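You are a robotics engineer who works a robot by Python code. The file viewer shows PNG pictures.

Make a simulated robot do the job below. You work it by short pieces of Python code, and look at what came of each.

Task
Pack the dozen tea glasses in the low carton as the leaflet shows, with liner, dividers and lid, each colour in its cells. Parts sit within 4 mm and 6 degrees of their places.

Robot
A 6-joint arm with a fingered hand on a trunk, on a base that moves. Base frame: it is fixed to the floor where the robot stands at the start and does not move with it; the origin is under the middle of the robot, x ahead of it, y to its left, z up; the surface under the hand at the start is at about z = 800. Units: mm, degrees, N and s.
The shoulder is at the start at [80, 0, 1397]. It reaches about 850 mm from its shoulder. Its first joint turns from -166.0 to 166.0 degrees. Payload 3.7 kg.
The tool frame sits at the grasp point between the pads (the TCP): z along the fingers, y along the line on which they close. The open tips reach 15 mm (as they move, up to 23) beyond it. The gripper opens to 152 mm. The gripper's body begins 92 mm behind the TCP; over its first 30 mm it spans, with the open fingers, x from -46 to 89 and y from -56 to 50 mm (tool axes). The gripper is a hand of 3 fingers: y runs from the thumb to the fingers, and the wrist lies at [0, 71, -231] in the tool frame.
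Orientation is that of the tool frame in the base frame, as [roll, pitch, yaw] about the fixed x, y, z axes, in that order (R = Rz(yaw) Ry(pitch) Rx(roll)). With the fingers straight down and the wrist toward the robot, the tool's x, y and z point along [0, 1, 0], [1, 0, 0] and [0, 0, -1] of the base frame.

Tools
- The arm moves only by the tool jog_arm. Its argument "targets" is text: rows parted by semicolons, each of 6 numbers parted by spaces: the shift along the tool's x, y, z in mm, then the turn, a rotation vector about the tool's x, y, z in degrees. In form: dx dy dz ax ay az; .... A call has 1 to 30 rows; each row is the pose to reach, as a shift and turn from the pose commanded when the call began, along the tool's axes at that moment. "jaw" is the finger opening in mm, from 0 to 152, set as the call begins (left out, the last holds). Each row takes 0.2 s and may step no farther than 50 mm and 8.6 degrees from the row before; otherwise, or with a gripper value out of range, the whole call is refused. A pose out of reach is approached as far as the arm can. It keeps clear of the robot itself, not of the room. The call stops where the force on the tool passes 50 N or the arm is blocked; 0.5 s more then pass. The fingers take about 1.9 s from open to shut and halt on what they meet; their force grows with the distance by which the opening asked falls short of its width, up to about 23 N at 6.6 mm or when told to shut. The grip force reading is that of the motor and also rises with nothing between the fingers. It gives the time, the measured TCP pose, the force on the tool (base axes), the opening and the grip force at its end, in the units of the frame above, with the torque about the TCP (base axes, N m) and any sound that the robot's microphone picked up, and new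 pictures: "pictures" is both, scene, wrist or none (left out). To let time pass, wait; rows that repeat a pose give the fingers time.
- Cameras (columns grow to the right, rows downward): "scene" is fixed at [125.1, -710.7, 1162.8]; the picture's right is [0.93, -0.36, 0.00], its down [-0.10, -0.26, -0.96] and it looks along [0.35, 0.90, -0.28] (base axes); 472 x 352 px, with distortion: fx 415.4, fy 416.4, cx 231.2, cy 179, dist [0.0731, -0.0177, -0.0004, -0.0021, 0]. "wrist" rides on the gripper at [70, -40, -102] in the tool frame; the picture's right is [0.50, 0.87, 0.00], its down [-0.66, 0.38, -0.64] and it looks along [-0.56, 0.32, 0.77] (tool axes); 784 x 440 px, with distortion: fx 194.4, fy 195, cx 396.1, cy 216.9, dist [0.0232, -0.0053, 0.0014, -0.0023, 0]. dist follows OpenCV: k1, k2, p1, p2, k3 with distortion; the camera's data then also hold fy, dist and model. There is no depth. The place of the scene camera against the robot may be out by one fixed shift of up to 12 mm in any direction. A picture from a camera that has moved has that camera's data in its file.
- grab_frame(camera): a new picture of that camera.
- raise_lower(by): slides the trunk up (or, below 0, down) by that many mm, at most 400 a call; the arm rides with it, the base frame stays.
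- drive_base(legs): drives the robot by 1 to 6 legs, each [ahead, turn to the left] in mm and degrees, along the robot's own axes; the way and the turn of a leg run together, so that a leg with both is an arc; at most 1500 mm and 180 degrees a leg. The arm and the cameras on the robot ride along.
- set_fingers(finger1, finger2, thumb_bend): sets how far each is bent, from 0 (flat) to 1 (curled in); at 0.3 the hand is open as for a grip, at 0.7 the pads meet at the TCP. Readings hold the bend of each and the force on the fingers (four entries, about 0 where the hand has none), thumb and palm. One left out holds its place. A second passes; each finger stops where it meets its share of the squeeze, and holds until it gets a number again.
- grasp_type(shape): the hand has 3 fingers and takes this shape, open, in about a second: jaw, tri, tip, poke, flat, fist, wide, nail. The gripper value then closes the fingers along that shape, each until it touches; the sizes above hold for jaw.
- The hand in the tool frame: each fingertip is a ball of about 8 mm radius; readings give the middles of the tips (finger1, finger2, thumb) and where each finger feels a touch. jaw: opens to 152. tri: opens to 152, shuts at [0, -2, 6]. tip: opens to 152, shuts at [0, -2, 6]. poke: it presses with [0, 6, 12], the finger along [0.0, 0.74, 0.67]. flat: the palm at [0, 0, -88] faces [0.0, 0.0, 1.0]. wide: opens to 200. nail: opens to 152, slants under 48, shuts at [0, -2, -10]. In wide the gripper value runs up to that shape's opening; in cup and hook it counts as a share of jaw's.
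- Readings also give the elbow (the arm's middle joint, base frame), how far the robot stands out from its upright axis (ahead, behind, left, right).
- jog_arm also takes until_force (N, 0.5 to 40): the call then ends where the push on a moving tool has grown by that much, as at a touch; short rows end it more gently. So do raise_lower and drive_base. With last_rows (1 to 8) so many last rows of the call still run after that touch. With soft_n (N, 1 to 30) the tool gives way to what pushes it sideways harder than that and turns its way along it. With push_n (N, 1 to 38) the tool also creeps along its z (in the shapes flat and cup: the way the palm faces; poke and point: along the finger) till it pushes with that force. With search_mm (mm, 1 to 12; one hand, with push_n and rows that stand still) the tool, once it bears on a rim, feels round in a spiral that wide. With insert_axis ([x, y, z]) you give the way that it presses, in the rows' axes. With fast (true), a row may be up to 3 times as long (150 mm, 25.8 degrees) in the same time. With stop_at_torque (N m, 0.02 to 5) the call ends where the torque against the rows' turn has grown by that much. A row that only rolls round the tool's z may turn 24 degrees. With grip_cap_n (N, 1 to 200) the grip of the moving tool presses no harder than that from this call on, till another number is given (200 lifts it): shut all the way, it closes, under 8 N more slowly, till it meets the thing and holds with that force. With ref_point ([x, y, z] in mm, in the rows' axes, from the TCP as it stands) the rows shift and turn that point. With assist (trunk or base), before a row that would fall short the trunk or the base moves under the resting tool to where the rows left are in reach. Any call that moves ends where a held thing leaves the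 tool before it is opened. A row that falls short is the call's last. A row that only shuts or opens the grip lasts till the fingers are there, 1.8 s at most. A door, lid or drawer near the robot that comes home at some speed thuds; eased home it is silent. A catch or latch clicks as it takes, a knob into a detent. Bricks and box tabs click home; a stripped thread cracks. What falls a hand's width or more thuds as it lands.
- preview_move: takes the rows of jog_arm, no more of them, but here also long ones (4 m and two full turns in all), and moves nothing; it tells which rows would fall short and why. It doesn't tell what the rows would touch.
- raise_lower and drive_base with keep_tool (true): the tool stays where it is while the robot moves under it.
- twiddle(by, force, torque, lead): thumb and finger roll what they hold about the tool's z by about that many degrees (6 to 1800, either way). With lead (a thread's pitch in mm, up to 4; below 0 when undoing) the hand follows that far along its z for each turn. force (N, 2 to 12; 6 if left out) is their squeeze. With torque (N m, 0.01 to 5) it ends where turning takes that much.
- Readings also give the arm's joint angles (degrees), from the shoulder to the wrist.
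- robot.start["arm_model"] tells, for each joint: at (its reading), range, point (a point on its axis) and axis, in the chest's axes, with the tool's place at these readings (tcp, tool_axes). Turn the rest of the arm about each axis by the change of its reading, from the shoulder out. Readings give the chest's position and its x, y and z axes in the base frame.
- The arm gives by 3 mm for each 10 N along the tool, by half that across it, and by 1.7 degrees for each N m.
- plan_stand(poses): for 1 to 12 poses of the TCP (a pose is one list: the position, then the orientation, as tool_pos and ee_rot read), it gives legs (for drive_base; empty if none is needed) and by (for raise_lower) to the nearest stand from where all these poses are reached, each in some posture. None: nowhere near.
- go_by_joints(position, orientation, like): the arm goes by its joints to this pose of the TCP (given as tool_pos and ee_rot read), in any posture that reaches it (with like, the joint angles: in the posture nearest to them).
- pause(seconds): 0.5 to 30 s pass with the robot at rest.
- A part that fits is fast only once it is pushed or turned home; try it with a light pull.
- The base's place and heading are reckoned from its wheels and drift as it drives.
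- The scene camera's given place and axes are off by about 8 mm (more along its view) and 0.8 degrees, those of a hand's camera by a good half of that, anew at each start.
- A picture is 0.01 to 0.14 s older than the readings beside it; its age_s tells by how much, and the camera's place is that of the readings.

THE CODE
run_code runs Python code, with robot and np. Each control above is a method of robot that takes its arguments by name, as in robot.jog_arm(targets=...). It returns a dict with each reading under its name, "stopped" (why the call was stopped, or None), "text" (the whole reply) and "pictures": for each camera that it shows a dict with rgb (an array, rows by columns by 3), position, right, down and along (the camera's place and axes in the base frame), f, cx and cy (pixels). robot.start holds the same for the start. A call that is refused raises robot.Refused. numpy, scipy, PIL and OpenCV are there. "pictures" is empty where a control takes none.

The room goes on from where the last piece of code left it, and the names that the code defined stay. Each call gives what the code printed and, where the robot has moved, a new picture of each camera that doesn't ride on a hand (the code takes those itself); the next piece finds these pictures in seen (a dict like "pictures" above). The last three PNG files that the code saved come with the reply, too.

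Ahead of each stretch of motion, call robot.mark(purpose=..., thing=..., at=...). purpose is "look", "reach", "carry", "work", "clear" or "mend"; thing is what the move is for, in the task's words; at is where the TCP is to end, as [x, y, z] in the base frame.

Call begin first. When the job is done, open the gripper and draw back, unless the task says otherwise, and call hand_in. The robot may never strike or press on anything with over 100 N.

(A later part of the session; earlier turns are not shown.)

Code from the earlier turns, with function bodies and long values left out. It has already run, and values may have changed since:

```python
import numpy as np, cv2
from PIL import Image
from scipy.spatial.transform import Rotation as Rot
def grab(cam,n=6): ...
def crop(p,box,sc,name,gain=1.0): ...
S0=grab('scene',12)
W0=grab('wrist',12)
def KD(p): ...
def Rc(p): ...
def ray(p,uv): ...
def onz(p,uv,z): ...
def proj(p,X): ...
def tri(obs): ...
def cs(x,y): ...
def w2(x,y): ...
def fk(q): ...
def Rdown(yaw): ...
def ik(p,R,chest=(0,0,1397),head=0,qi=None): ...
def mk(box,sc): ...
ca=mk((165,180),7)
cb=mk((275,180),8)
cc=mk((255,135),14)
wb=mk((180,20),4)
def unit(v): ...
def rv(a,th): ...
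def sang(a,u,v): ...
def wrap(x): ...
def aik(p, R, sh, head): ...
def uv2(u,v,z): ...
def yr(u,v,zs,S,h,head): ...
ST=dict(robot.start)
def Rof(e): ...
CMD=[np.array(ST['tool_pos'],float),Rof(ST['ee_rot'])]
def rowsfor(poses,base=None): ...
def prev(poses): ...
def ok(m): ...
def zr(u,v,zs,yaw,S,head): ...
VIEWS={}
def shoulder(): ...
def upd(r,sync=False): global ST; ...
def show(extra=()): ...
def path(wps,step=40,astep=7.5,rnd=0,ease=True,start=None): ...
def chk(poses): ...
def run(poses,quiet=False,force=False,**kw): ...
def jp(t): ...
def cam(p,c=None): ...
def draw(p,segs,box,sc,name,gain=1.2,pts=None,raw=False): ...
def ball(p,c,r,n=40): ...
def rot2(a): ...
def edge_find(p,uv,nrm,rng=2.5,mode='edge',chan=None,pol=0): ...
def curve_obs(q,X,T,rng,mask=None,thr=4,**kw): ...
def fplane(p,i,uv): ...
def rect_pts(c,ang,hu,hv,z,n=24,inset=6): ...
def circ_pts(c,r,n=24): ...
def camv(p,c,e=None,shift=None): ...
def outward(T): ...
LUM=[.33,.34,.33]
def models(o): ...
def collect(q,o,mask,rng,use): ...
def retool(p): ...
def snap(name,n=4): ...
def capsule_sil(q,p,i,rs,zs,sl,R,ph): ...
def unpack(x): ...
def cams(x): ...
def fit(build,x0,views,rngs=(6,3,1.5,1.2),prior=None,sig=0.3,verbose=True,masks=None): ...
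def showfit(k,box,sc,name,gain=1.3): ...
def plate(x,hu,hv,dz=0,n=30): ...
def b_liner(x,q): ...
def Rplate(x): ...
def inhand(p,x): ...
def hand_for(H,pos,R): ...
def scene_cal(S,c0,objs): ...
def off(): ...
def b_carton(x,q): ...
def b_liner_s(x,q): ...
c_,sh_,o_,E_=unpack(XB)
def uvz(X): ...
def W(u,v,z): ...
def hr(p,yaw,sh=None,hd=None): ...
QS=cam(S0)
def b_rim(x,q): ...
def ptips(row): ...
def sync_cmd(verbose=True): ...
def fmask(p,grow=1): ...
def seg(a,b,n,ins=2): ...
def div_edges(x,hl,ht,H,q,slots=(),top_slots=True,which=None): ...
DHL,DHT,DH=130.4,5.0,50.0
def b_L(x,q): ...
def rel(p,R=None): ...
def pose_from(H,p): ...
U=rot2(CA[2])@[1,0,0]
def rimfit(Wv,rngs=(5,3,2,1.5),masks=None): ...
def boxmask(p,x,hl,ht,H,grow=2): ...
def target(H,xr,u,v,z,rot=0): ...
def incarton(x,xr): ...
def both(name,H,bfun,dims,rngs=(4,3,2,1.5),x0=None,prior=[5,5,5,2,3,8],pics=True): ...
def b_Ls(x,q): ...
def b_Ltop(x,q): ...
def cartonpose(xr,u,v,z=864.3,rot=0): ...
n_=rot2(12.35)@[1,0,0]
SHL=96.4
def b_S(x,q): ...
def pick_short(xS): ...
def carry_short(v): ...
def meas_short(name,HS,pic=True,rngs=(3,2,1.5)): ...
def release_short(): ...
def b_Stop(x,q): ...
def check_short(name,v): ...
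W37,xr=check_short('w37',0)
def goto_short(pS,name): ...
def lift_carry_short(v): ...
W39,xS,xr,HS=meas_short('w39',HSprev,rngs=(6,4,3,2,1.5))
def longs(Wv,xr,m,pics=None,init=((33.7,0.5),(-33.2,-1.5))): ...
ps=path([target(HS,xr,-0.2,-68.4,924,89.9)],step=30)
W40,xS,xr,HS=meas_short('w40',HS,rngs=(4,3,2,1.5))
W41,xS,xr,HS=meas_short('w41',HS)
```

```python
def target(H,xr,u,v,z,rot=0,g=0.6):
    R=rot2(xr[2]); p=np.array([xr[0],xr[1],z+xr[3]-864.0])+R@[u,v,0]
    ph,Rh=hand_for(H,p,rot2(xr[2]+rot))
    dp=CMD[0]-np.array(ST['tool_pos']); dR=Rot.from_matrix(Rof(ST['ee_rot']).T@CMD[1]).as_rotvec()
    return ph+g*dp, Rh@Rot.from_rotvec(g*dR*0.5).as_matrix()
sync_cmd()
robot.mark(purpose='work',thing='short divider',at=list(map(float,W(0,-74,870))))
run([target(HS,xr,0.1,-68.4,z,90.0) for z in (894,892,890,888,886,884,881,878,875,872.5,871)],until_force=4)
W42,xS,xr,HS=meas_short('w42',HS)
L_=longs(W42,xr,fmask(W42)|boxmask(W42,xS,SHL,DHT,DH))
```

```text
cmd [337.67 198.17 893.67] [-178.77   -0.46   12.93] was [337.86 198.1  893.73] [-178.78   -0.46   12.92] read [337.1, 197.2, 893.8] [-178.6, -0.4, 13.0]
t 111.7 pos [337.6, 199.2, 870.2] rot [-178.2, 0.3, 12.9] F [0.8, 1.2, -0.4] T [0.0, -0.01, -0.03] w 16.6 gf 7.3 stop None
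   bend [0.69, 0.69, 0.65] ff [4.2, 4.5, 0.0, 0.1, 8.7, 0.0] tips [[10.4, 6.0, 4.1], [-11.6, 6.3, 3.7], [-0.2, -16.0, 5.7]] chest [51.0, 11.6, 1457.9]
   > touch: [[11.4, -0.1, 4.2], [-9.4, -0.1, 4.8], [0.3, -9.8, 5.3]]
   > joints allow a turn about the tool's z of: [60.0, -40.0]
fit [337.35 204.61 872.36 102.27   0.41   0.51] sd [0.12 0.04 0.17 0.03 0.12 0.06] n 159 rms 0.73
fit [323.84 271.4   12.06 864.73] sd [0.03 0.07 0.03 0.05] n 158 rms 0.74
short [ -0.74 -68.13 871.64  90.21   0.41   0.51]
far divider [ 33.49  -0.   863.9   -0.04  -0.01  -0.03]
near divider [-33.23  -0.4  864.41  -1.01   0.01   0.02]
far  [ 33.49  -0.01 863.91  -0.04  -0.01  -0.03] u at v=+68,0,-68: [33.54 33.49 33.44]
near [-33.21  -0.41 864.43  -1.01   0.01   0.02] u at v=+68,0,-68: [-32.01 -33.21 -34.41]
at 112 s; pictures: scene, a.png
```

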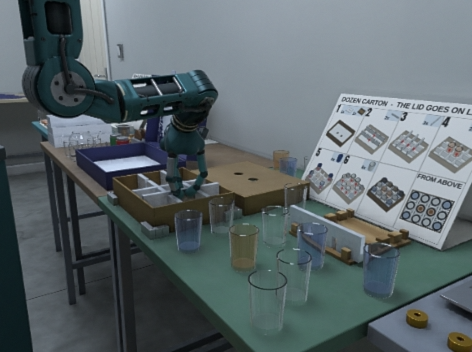

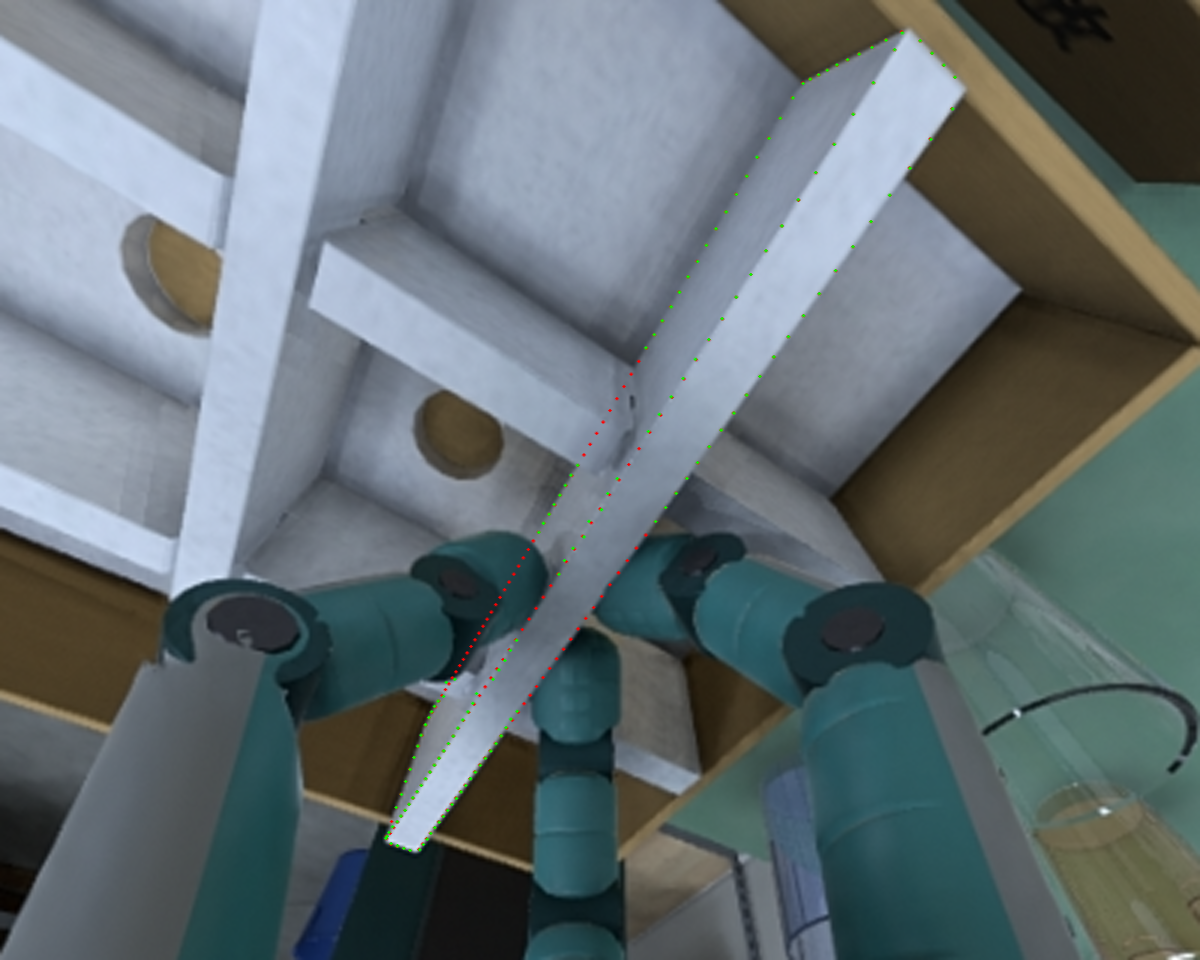

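```python
p0=CMD[0].copy(); R0c=CMD[1]
run([(p0+du*U,R0c) for du in (0.8,1.6,2.3,2.3,1.7,1.2)])
release_short()
W43,xr=check_short('w43',-68.2)
L_=longs(W43,xr,fmask(W43),init=((33.5,0),(-33.3,-0.5)))
```

```text
t 113.3 pos [339.3, 199.3, 867.8] rot [-178.2, 0.3, 12.9] F [0.2, 0.0, -1.0] T [0.03, 0.01, -0.01] w 17.3 gf 7.7 stop None
   bend [0.69, 0.69, 0.65] ff [3.9, 4.7, 0.0, 0.1, 8.7, 0.0] tips [[10.4, 6.0, 4.1], [-11.6, 6.3, 3.7], [-0.2, -16.0, 5.7]] chest [50.9, 11.5, 1457.9]
   > touch: [[11.5, 0.2, 3.7], [-10.9, 0.2, 4.5], [-0.4, -10.8, 5.0]]
   > joints allow a turn about the tool's z of: [60.0, -40.0]
t 115.7 pos [339.0, 200.5, 912.0] rot [-178.2, 0.3, 12.9] F [0.1, -0.4, -0.2] T [0.0, -0.05, 0.02] w 22.6 gf 0.0 stop None
   bend [0.64, 0.64, 0.64] ff [0.0, 0.0, 0.0, 0.0, 0.0, 0.1] tips [[16.6, 10.0, 6.4], [-16.7, 9.9, 5.8], [-0.3, -20.2, 4.9]] chest [51.0, 11.6, 1457.9]
   > joints allow a turn about the tool's z of: [60.0, -30.0]
fit [324.01 270.99  12.25 864.05] sd [0.03 0.03 0.02 0.03] n 192 rms 0.98
fit [338.23 205.11 866.32 102.23   1.27  -0.  ] sd [0.23 0.05 0.44 0.08 0.38 0.1 ] n 116 rms 0.53
short [ -0.09 -67.4  866.27  89.97   1.27  -0.  ]
far  [ 33.7    0.45 863.95  -0.08  -0.    -0.02] u at v=+68,0,-68: [33.79 33.7  33.6 ]
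near [-33.38   0.61 864.23  -0.93  -0.    -0.  ] u at v=+68,0,-68: [-32.28 -33.38 -34.48]
at 116 s; pictures: scene, a.png
```

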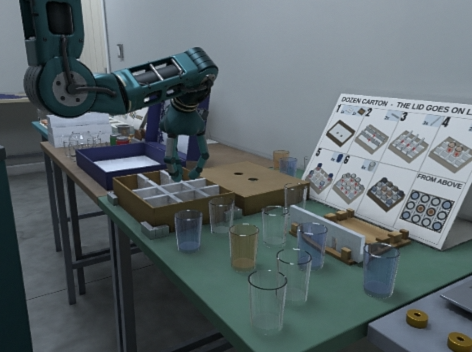

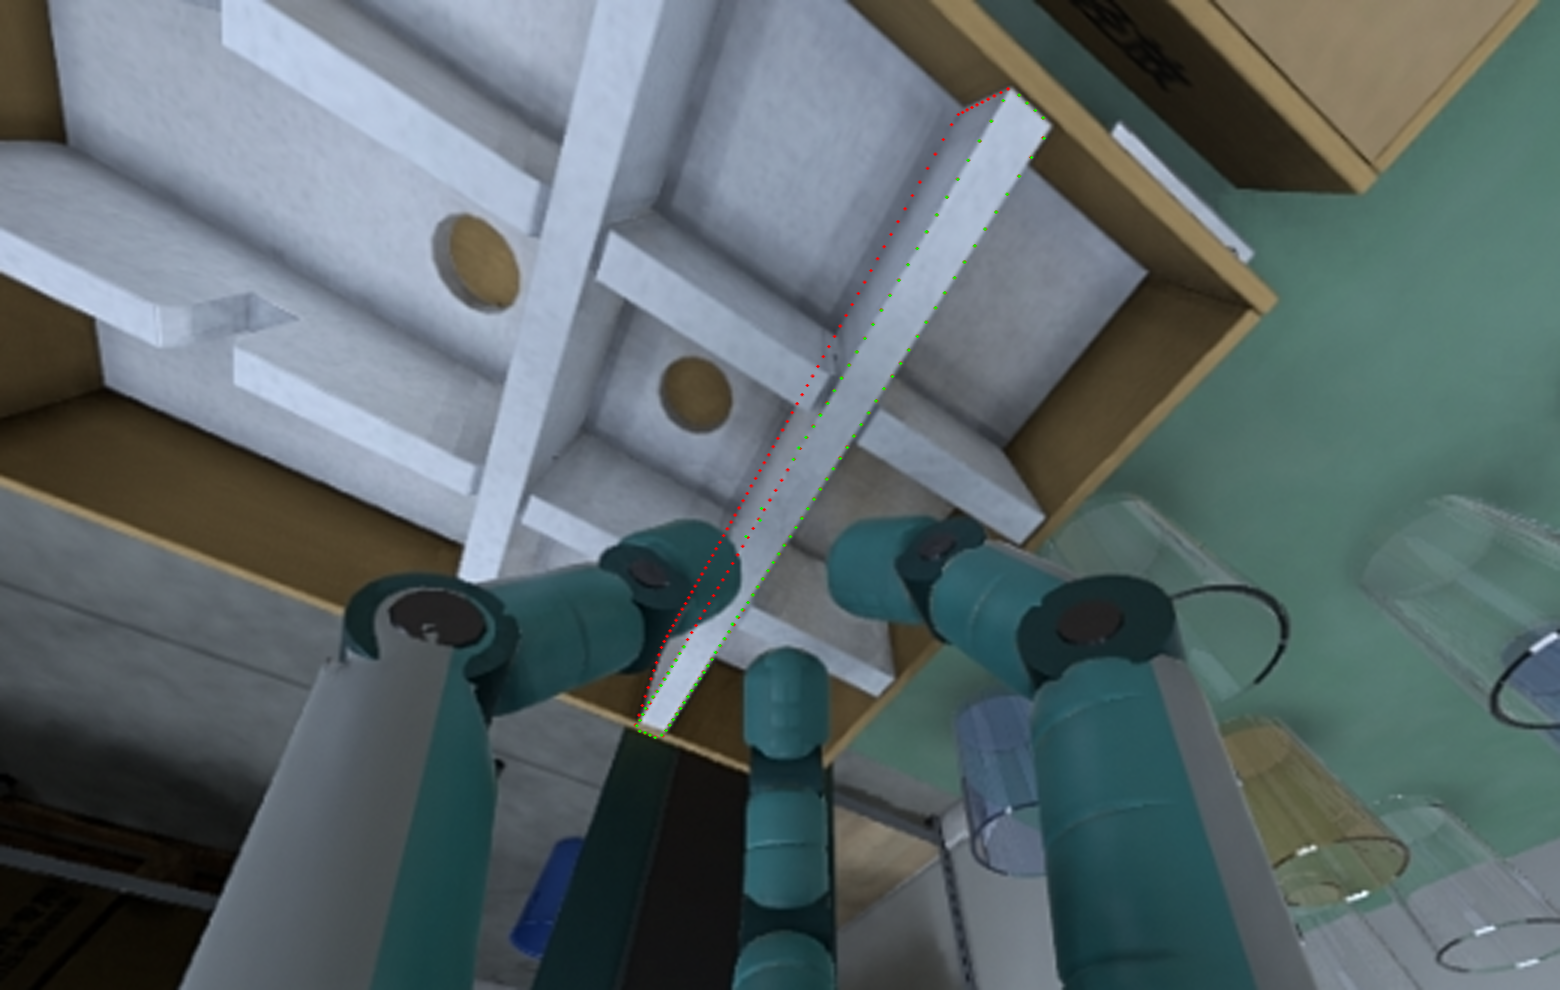

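```python
xs_=fit(b_Stop,cartonpose(xr,-0.1,-68,864.0,90),[W43],rngs=(1.2,1.2),prior=[2,2,4,1,2,.1]); print('short',incarton(xs_,xr))
showfit(0,(300,150,520,280),7,'a.png')
S43=grab('scene',8); crop(S43,(100,150,260,245),9,'b.png',1.3)
```

```text
fit [338.21 204.71 864.5  102.51  -0.09   0.  ] sd [0.22 0.06 0.45 0.08 0.37 0.1 ] n 114 rms 0.51
short [ -0.19 -67.78 864.45  90.25  -0.09   0.  ]
at 116 s; pictures: a.png, b.png
```

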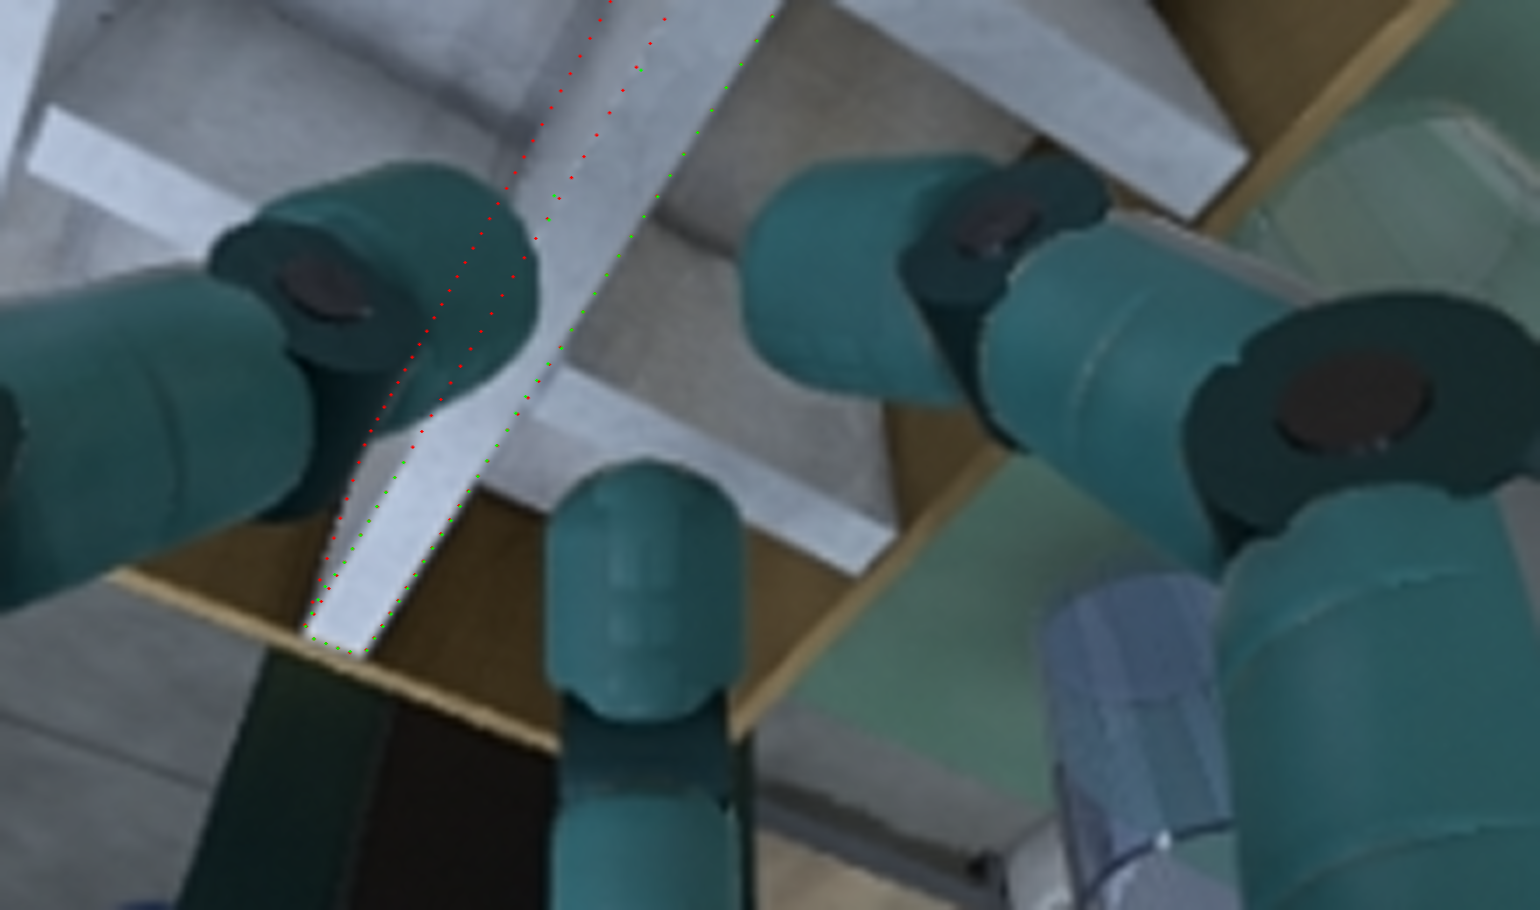

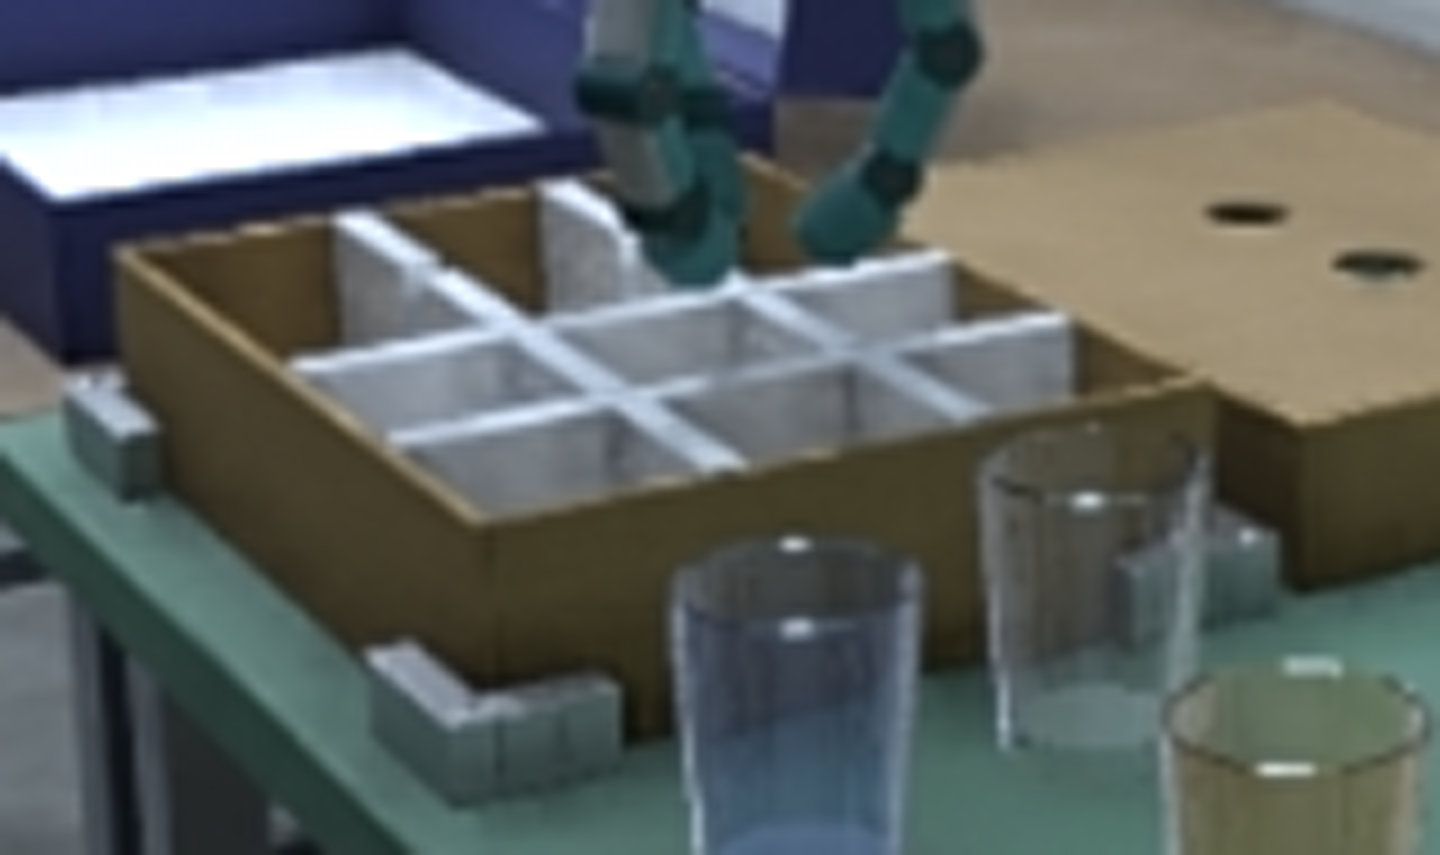

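```python
HSprev=(np.array([0,-5.3,-1.3]),HS[1])
xS=goto_short(np.array([595.3,-38.6,858.3])-36*n_,'w44')
```

```text
{'reach': 98.8, 'q6': 19.2, 'q7': 24.9, 'col': 105.3, 'q4': 34.9, 'rho': 247.8} 14
t 119.0 pos [553.7, -48.7, 887.9] rot [-179.8, 0.1, -77.8] F [-0.5, 0.1, -0.2] T [0.0, 0.01, -0.01] w 22.6 gf 0.1 stop None
   bend [0.64, 0.64, 0.64] ff [0.0, 0.0, 0.0, 0.0, 0.1, 0.0] tips [[16.6, 10.0, 6.4], [-16.7, 9.9, 5.8], [-0.3, -20.2, 4.9]] chest [50.9, 11.5, 1457.9]
   > joints allow a turn about the tool's z of: [20.0, -130.0]
fit [559.64 -46.38 857.83  11.99   0.11  -0.19] sd [0.04 0.13 0.23 0.04 0.16 0.08] n 161 rms 0.65
at 119 s; pictures: scene, a.png
```

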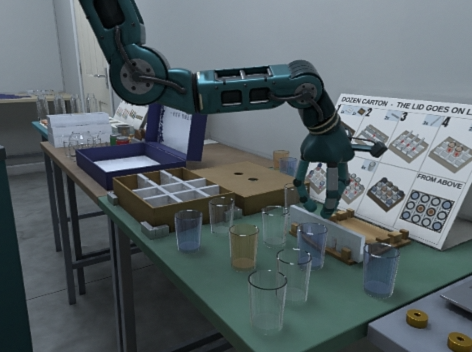

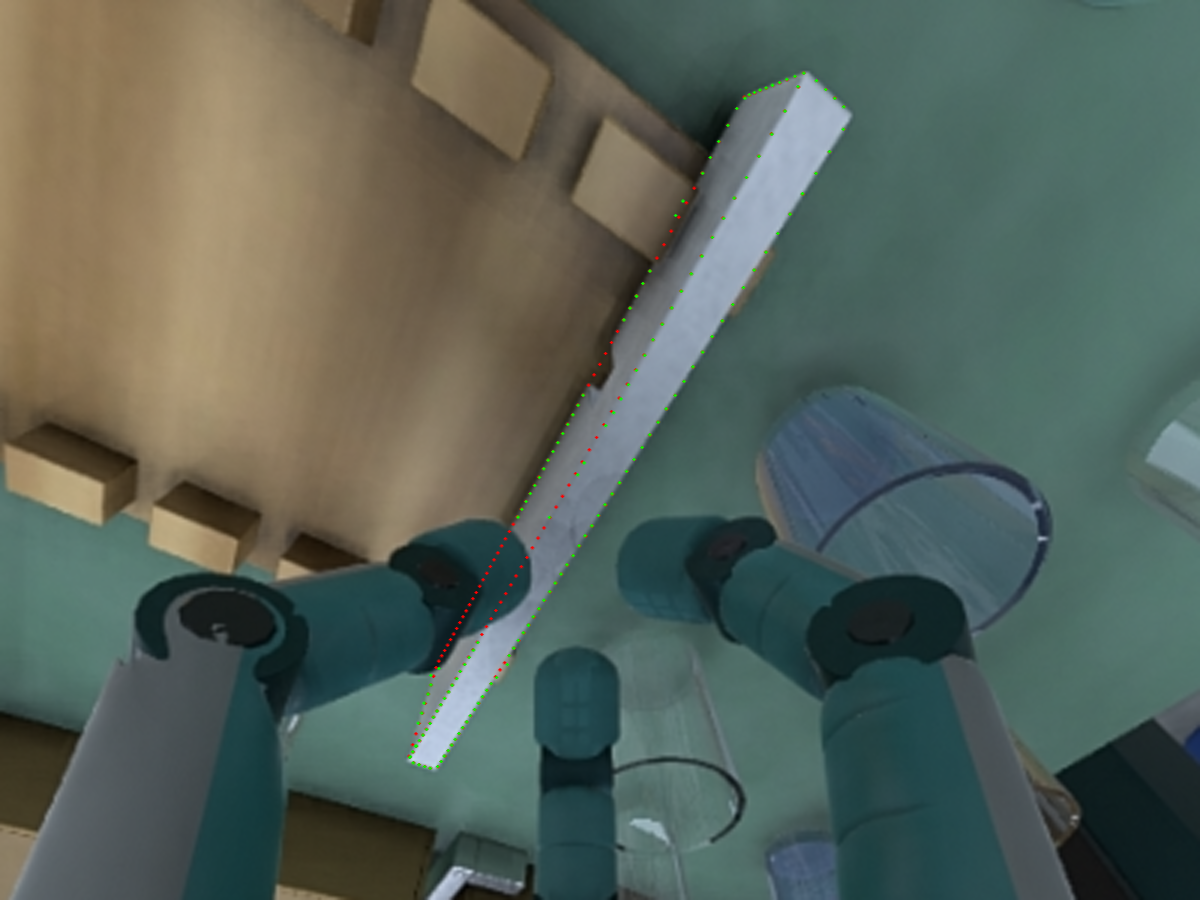

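```python
Q0=camv(W0,c_,E_[0],sh_)
def b_glass(x,q):
    X,T=circ_pts(x[:3],x[3],48); return [(X,T,dict(mode='ridge',chan=LUM,pol=-1,thr=3),None)]
G0={'blue1':(S0,ca(165,245),wb(330,985)),'clear1':(S0,ca(396,151),wb(506,980)),'clear2':(S0,ca(749,90),wb(727,1028)),'clear3':(S0,ca(775,215),wb(598,1090)),'amber1':(S0,ca(554,348),wb(426,1103)),'blue2':(S0,ca(1036,340),wb(585,1162)),'clear4':(S0,ca(905,537),wb(441,1185)),'blue4':(S0,cc(466,340),wb(1298,863))}
GP={}
for k,(S,a,b) in G0.items():
    X,e=tri([(QS,a),(Q0,b)]); GP[k]=X; print(k,X,np.abs(e).max())
zt=np.mean([g[2] for g in GP.values()])
GP['clear5']=onz(QS,ca(720,700),zt); GP['blue3']=onz(QS,cb(856,563),zt); GP['amber2']=onz(QS,cc(368,238),zt); GP['clear6']=tri([(QS,cc(800,322)),(Q0,wb(1385,935))])[0]
print({k:GP[k] for k in ('clear5','blue3','amber2','clear6')}, np.linalg.norm(onz(QS,ca(583,697),zt)-onz(QS,ca(857,703),zt))/2)
for nm,Wv in (('a.png',VIEWS['w44']),('b.png',VIEWS['w34']),('c.png',VIEWS['w15'])):
    draw(Wv,[circ_pts(g,25.5,48)[0] for g in GP.values()],(0,0,784,440),2,nm)
```

```text
blue1 [309.98  34.41 869.57] 0.6
clear1 [393.33  85.77 869.85] 0.0
clear2 [518.83 103.11 869.8 ] 0.0
clear3 [475.47  -3.35 869.69] 0.3
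amber1 [382.04 -70.65 870.31] 0.2
blue2 [ 499.21 -105.21  869.13] 0.0
clear4 [ 416.08 -190.65  869.38] 0.3
blue4 [700.54 372.38 871.85] 0.2
{'clear5': array([ 347.88, -240.97,  869.95]), 'blue3': array([ 553.88, -218.42,  869.95]), 'amber2': array([731.92, 479.51, 869.95]), 'clear6': array([776.14, 361.35, 874.01])} 26.42579792075305
at 119 s; pictures: a.png, b.png, c.png
```

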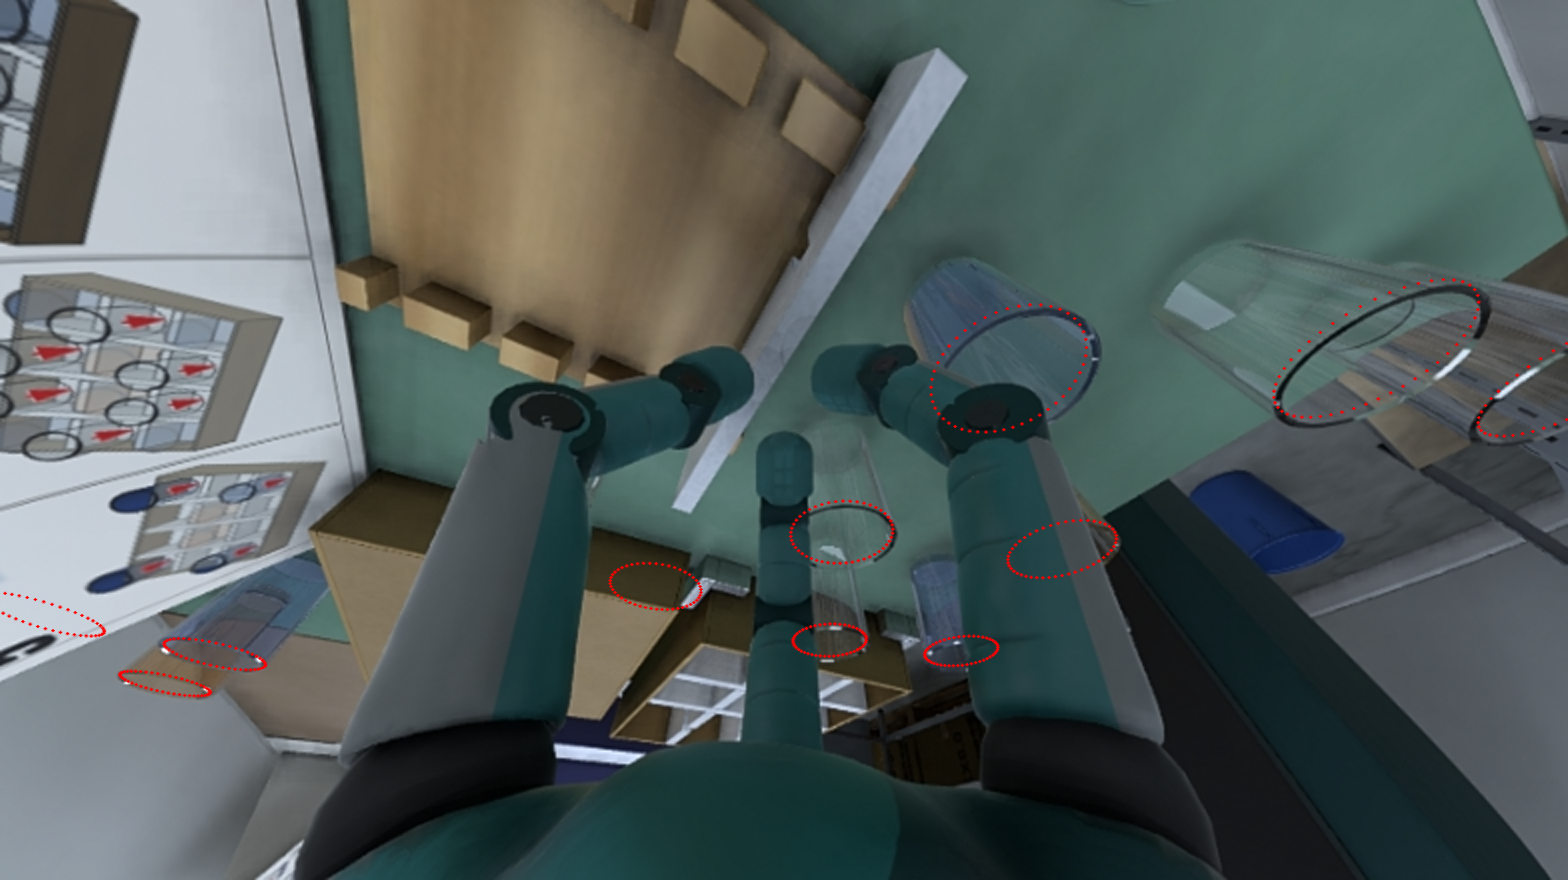

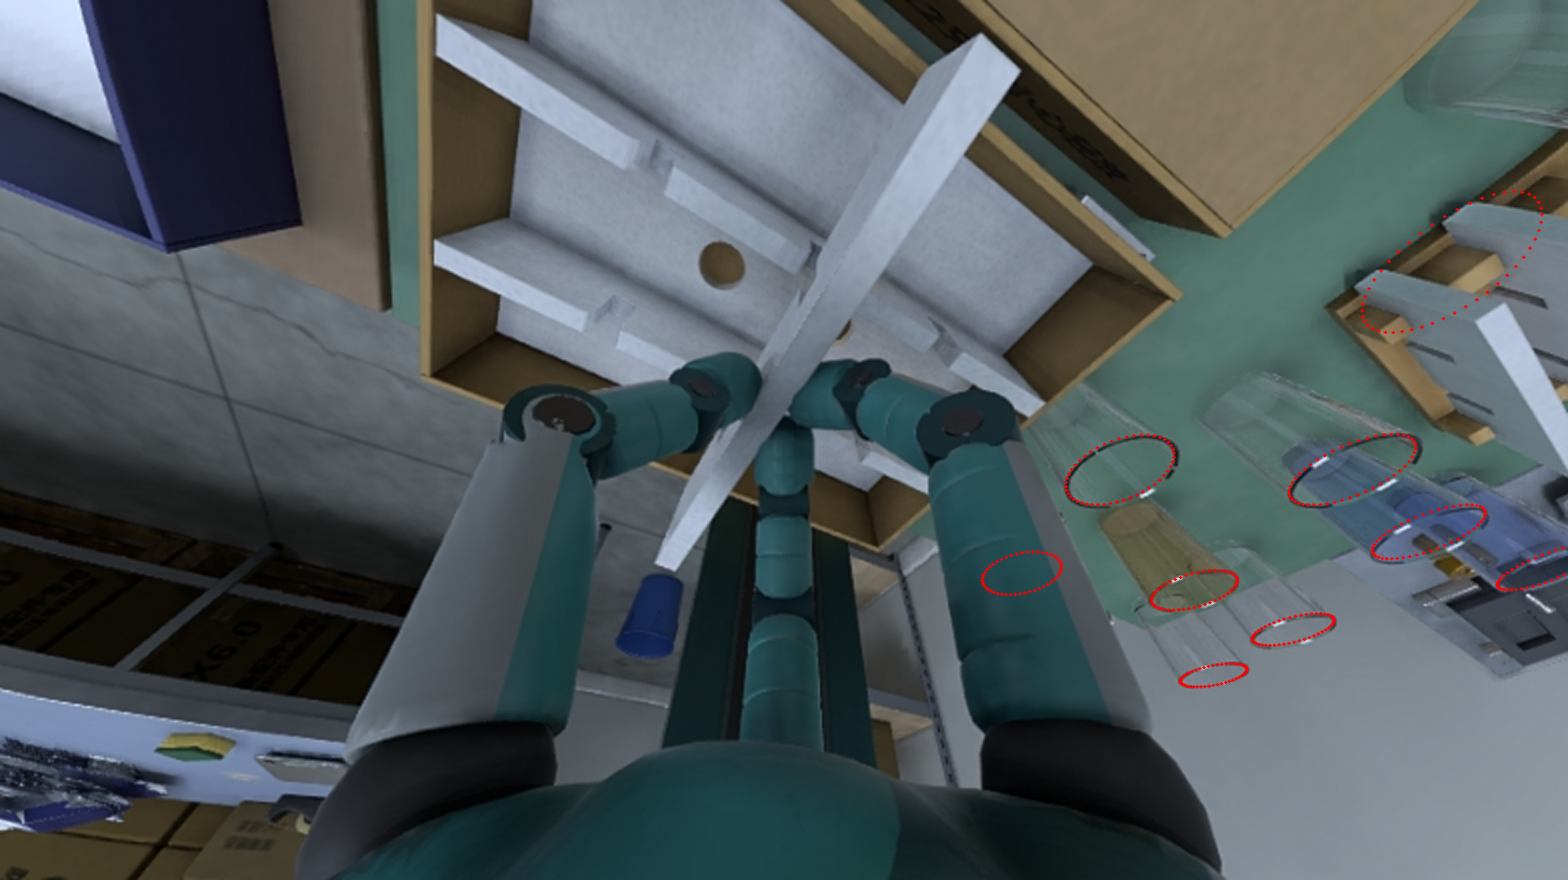

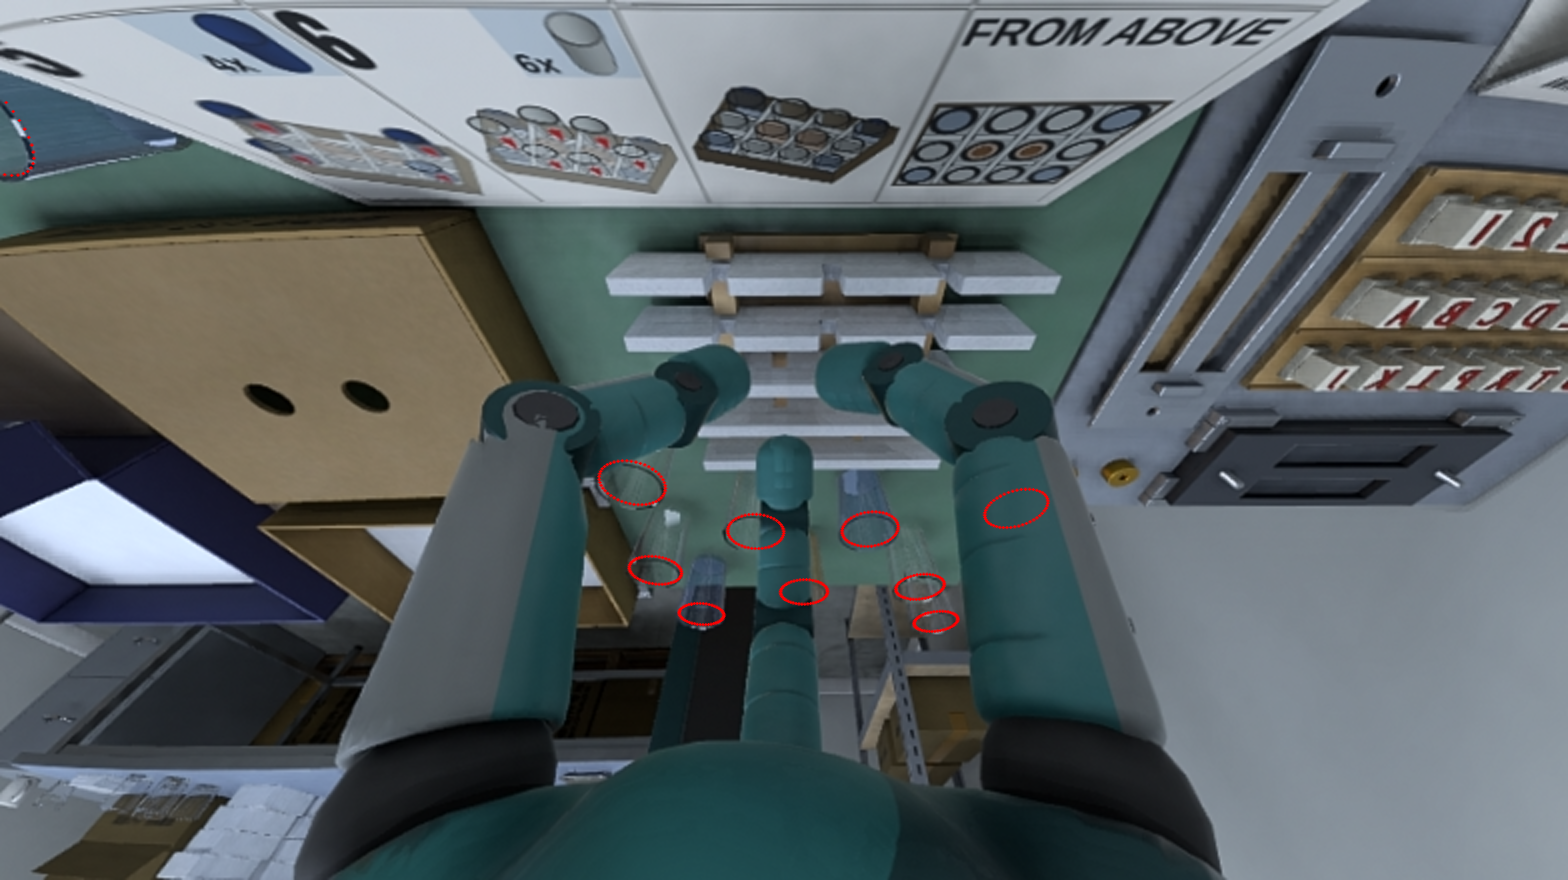

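```python
ims=[]
for n in ('w15','w21','w25','w26','w27','w32'):
    Wv=VIEWS[n]; draw(Wv,[circ_pts(GP['clear2'],25.5,48)[0],circ_pts(np.r_[GP['clear2'][:2],801],21,48)[0]],(0,0,784,440),1,'t.png'); ims.append(np.array(Image.open('t.png')))
Image.fromarray(np.vstack([np.hstack(ims[i:i+2]) for i in (0,2,4)])).save('a.png')
S44=grab('scene',8)
draw(S44,[circ_pts(GP['clear2'],25.5,24)[0]],(220,150,360,270),10,'b.png',1.4)
draw(S43,[circ_pts(GP['clear2'],25.5,24)[0]],(220,150,360,270),10,'c.png',1.4)
```

```text
at 119 s; pictures: a.png, b.png, c.png
```

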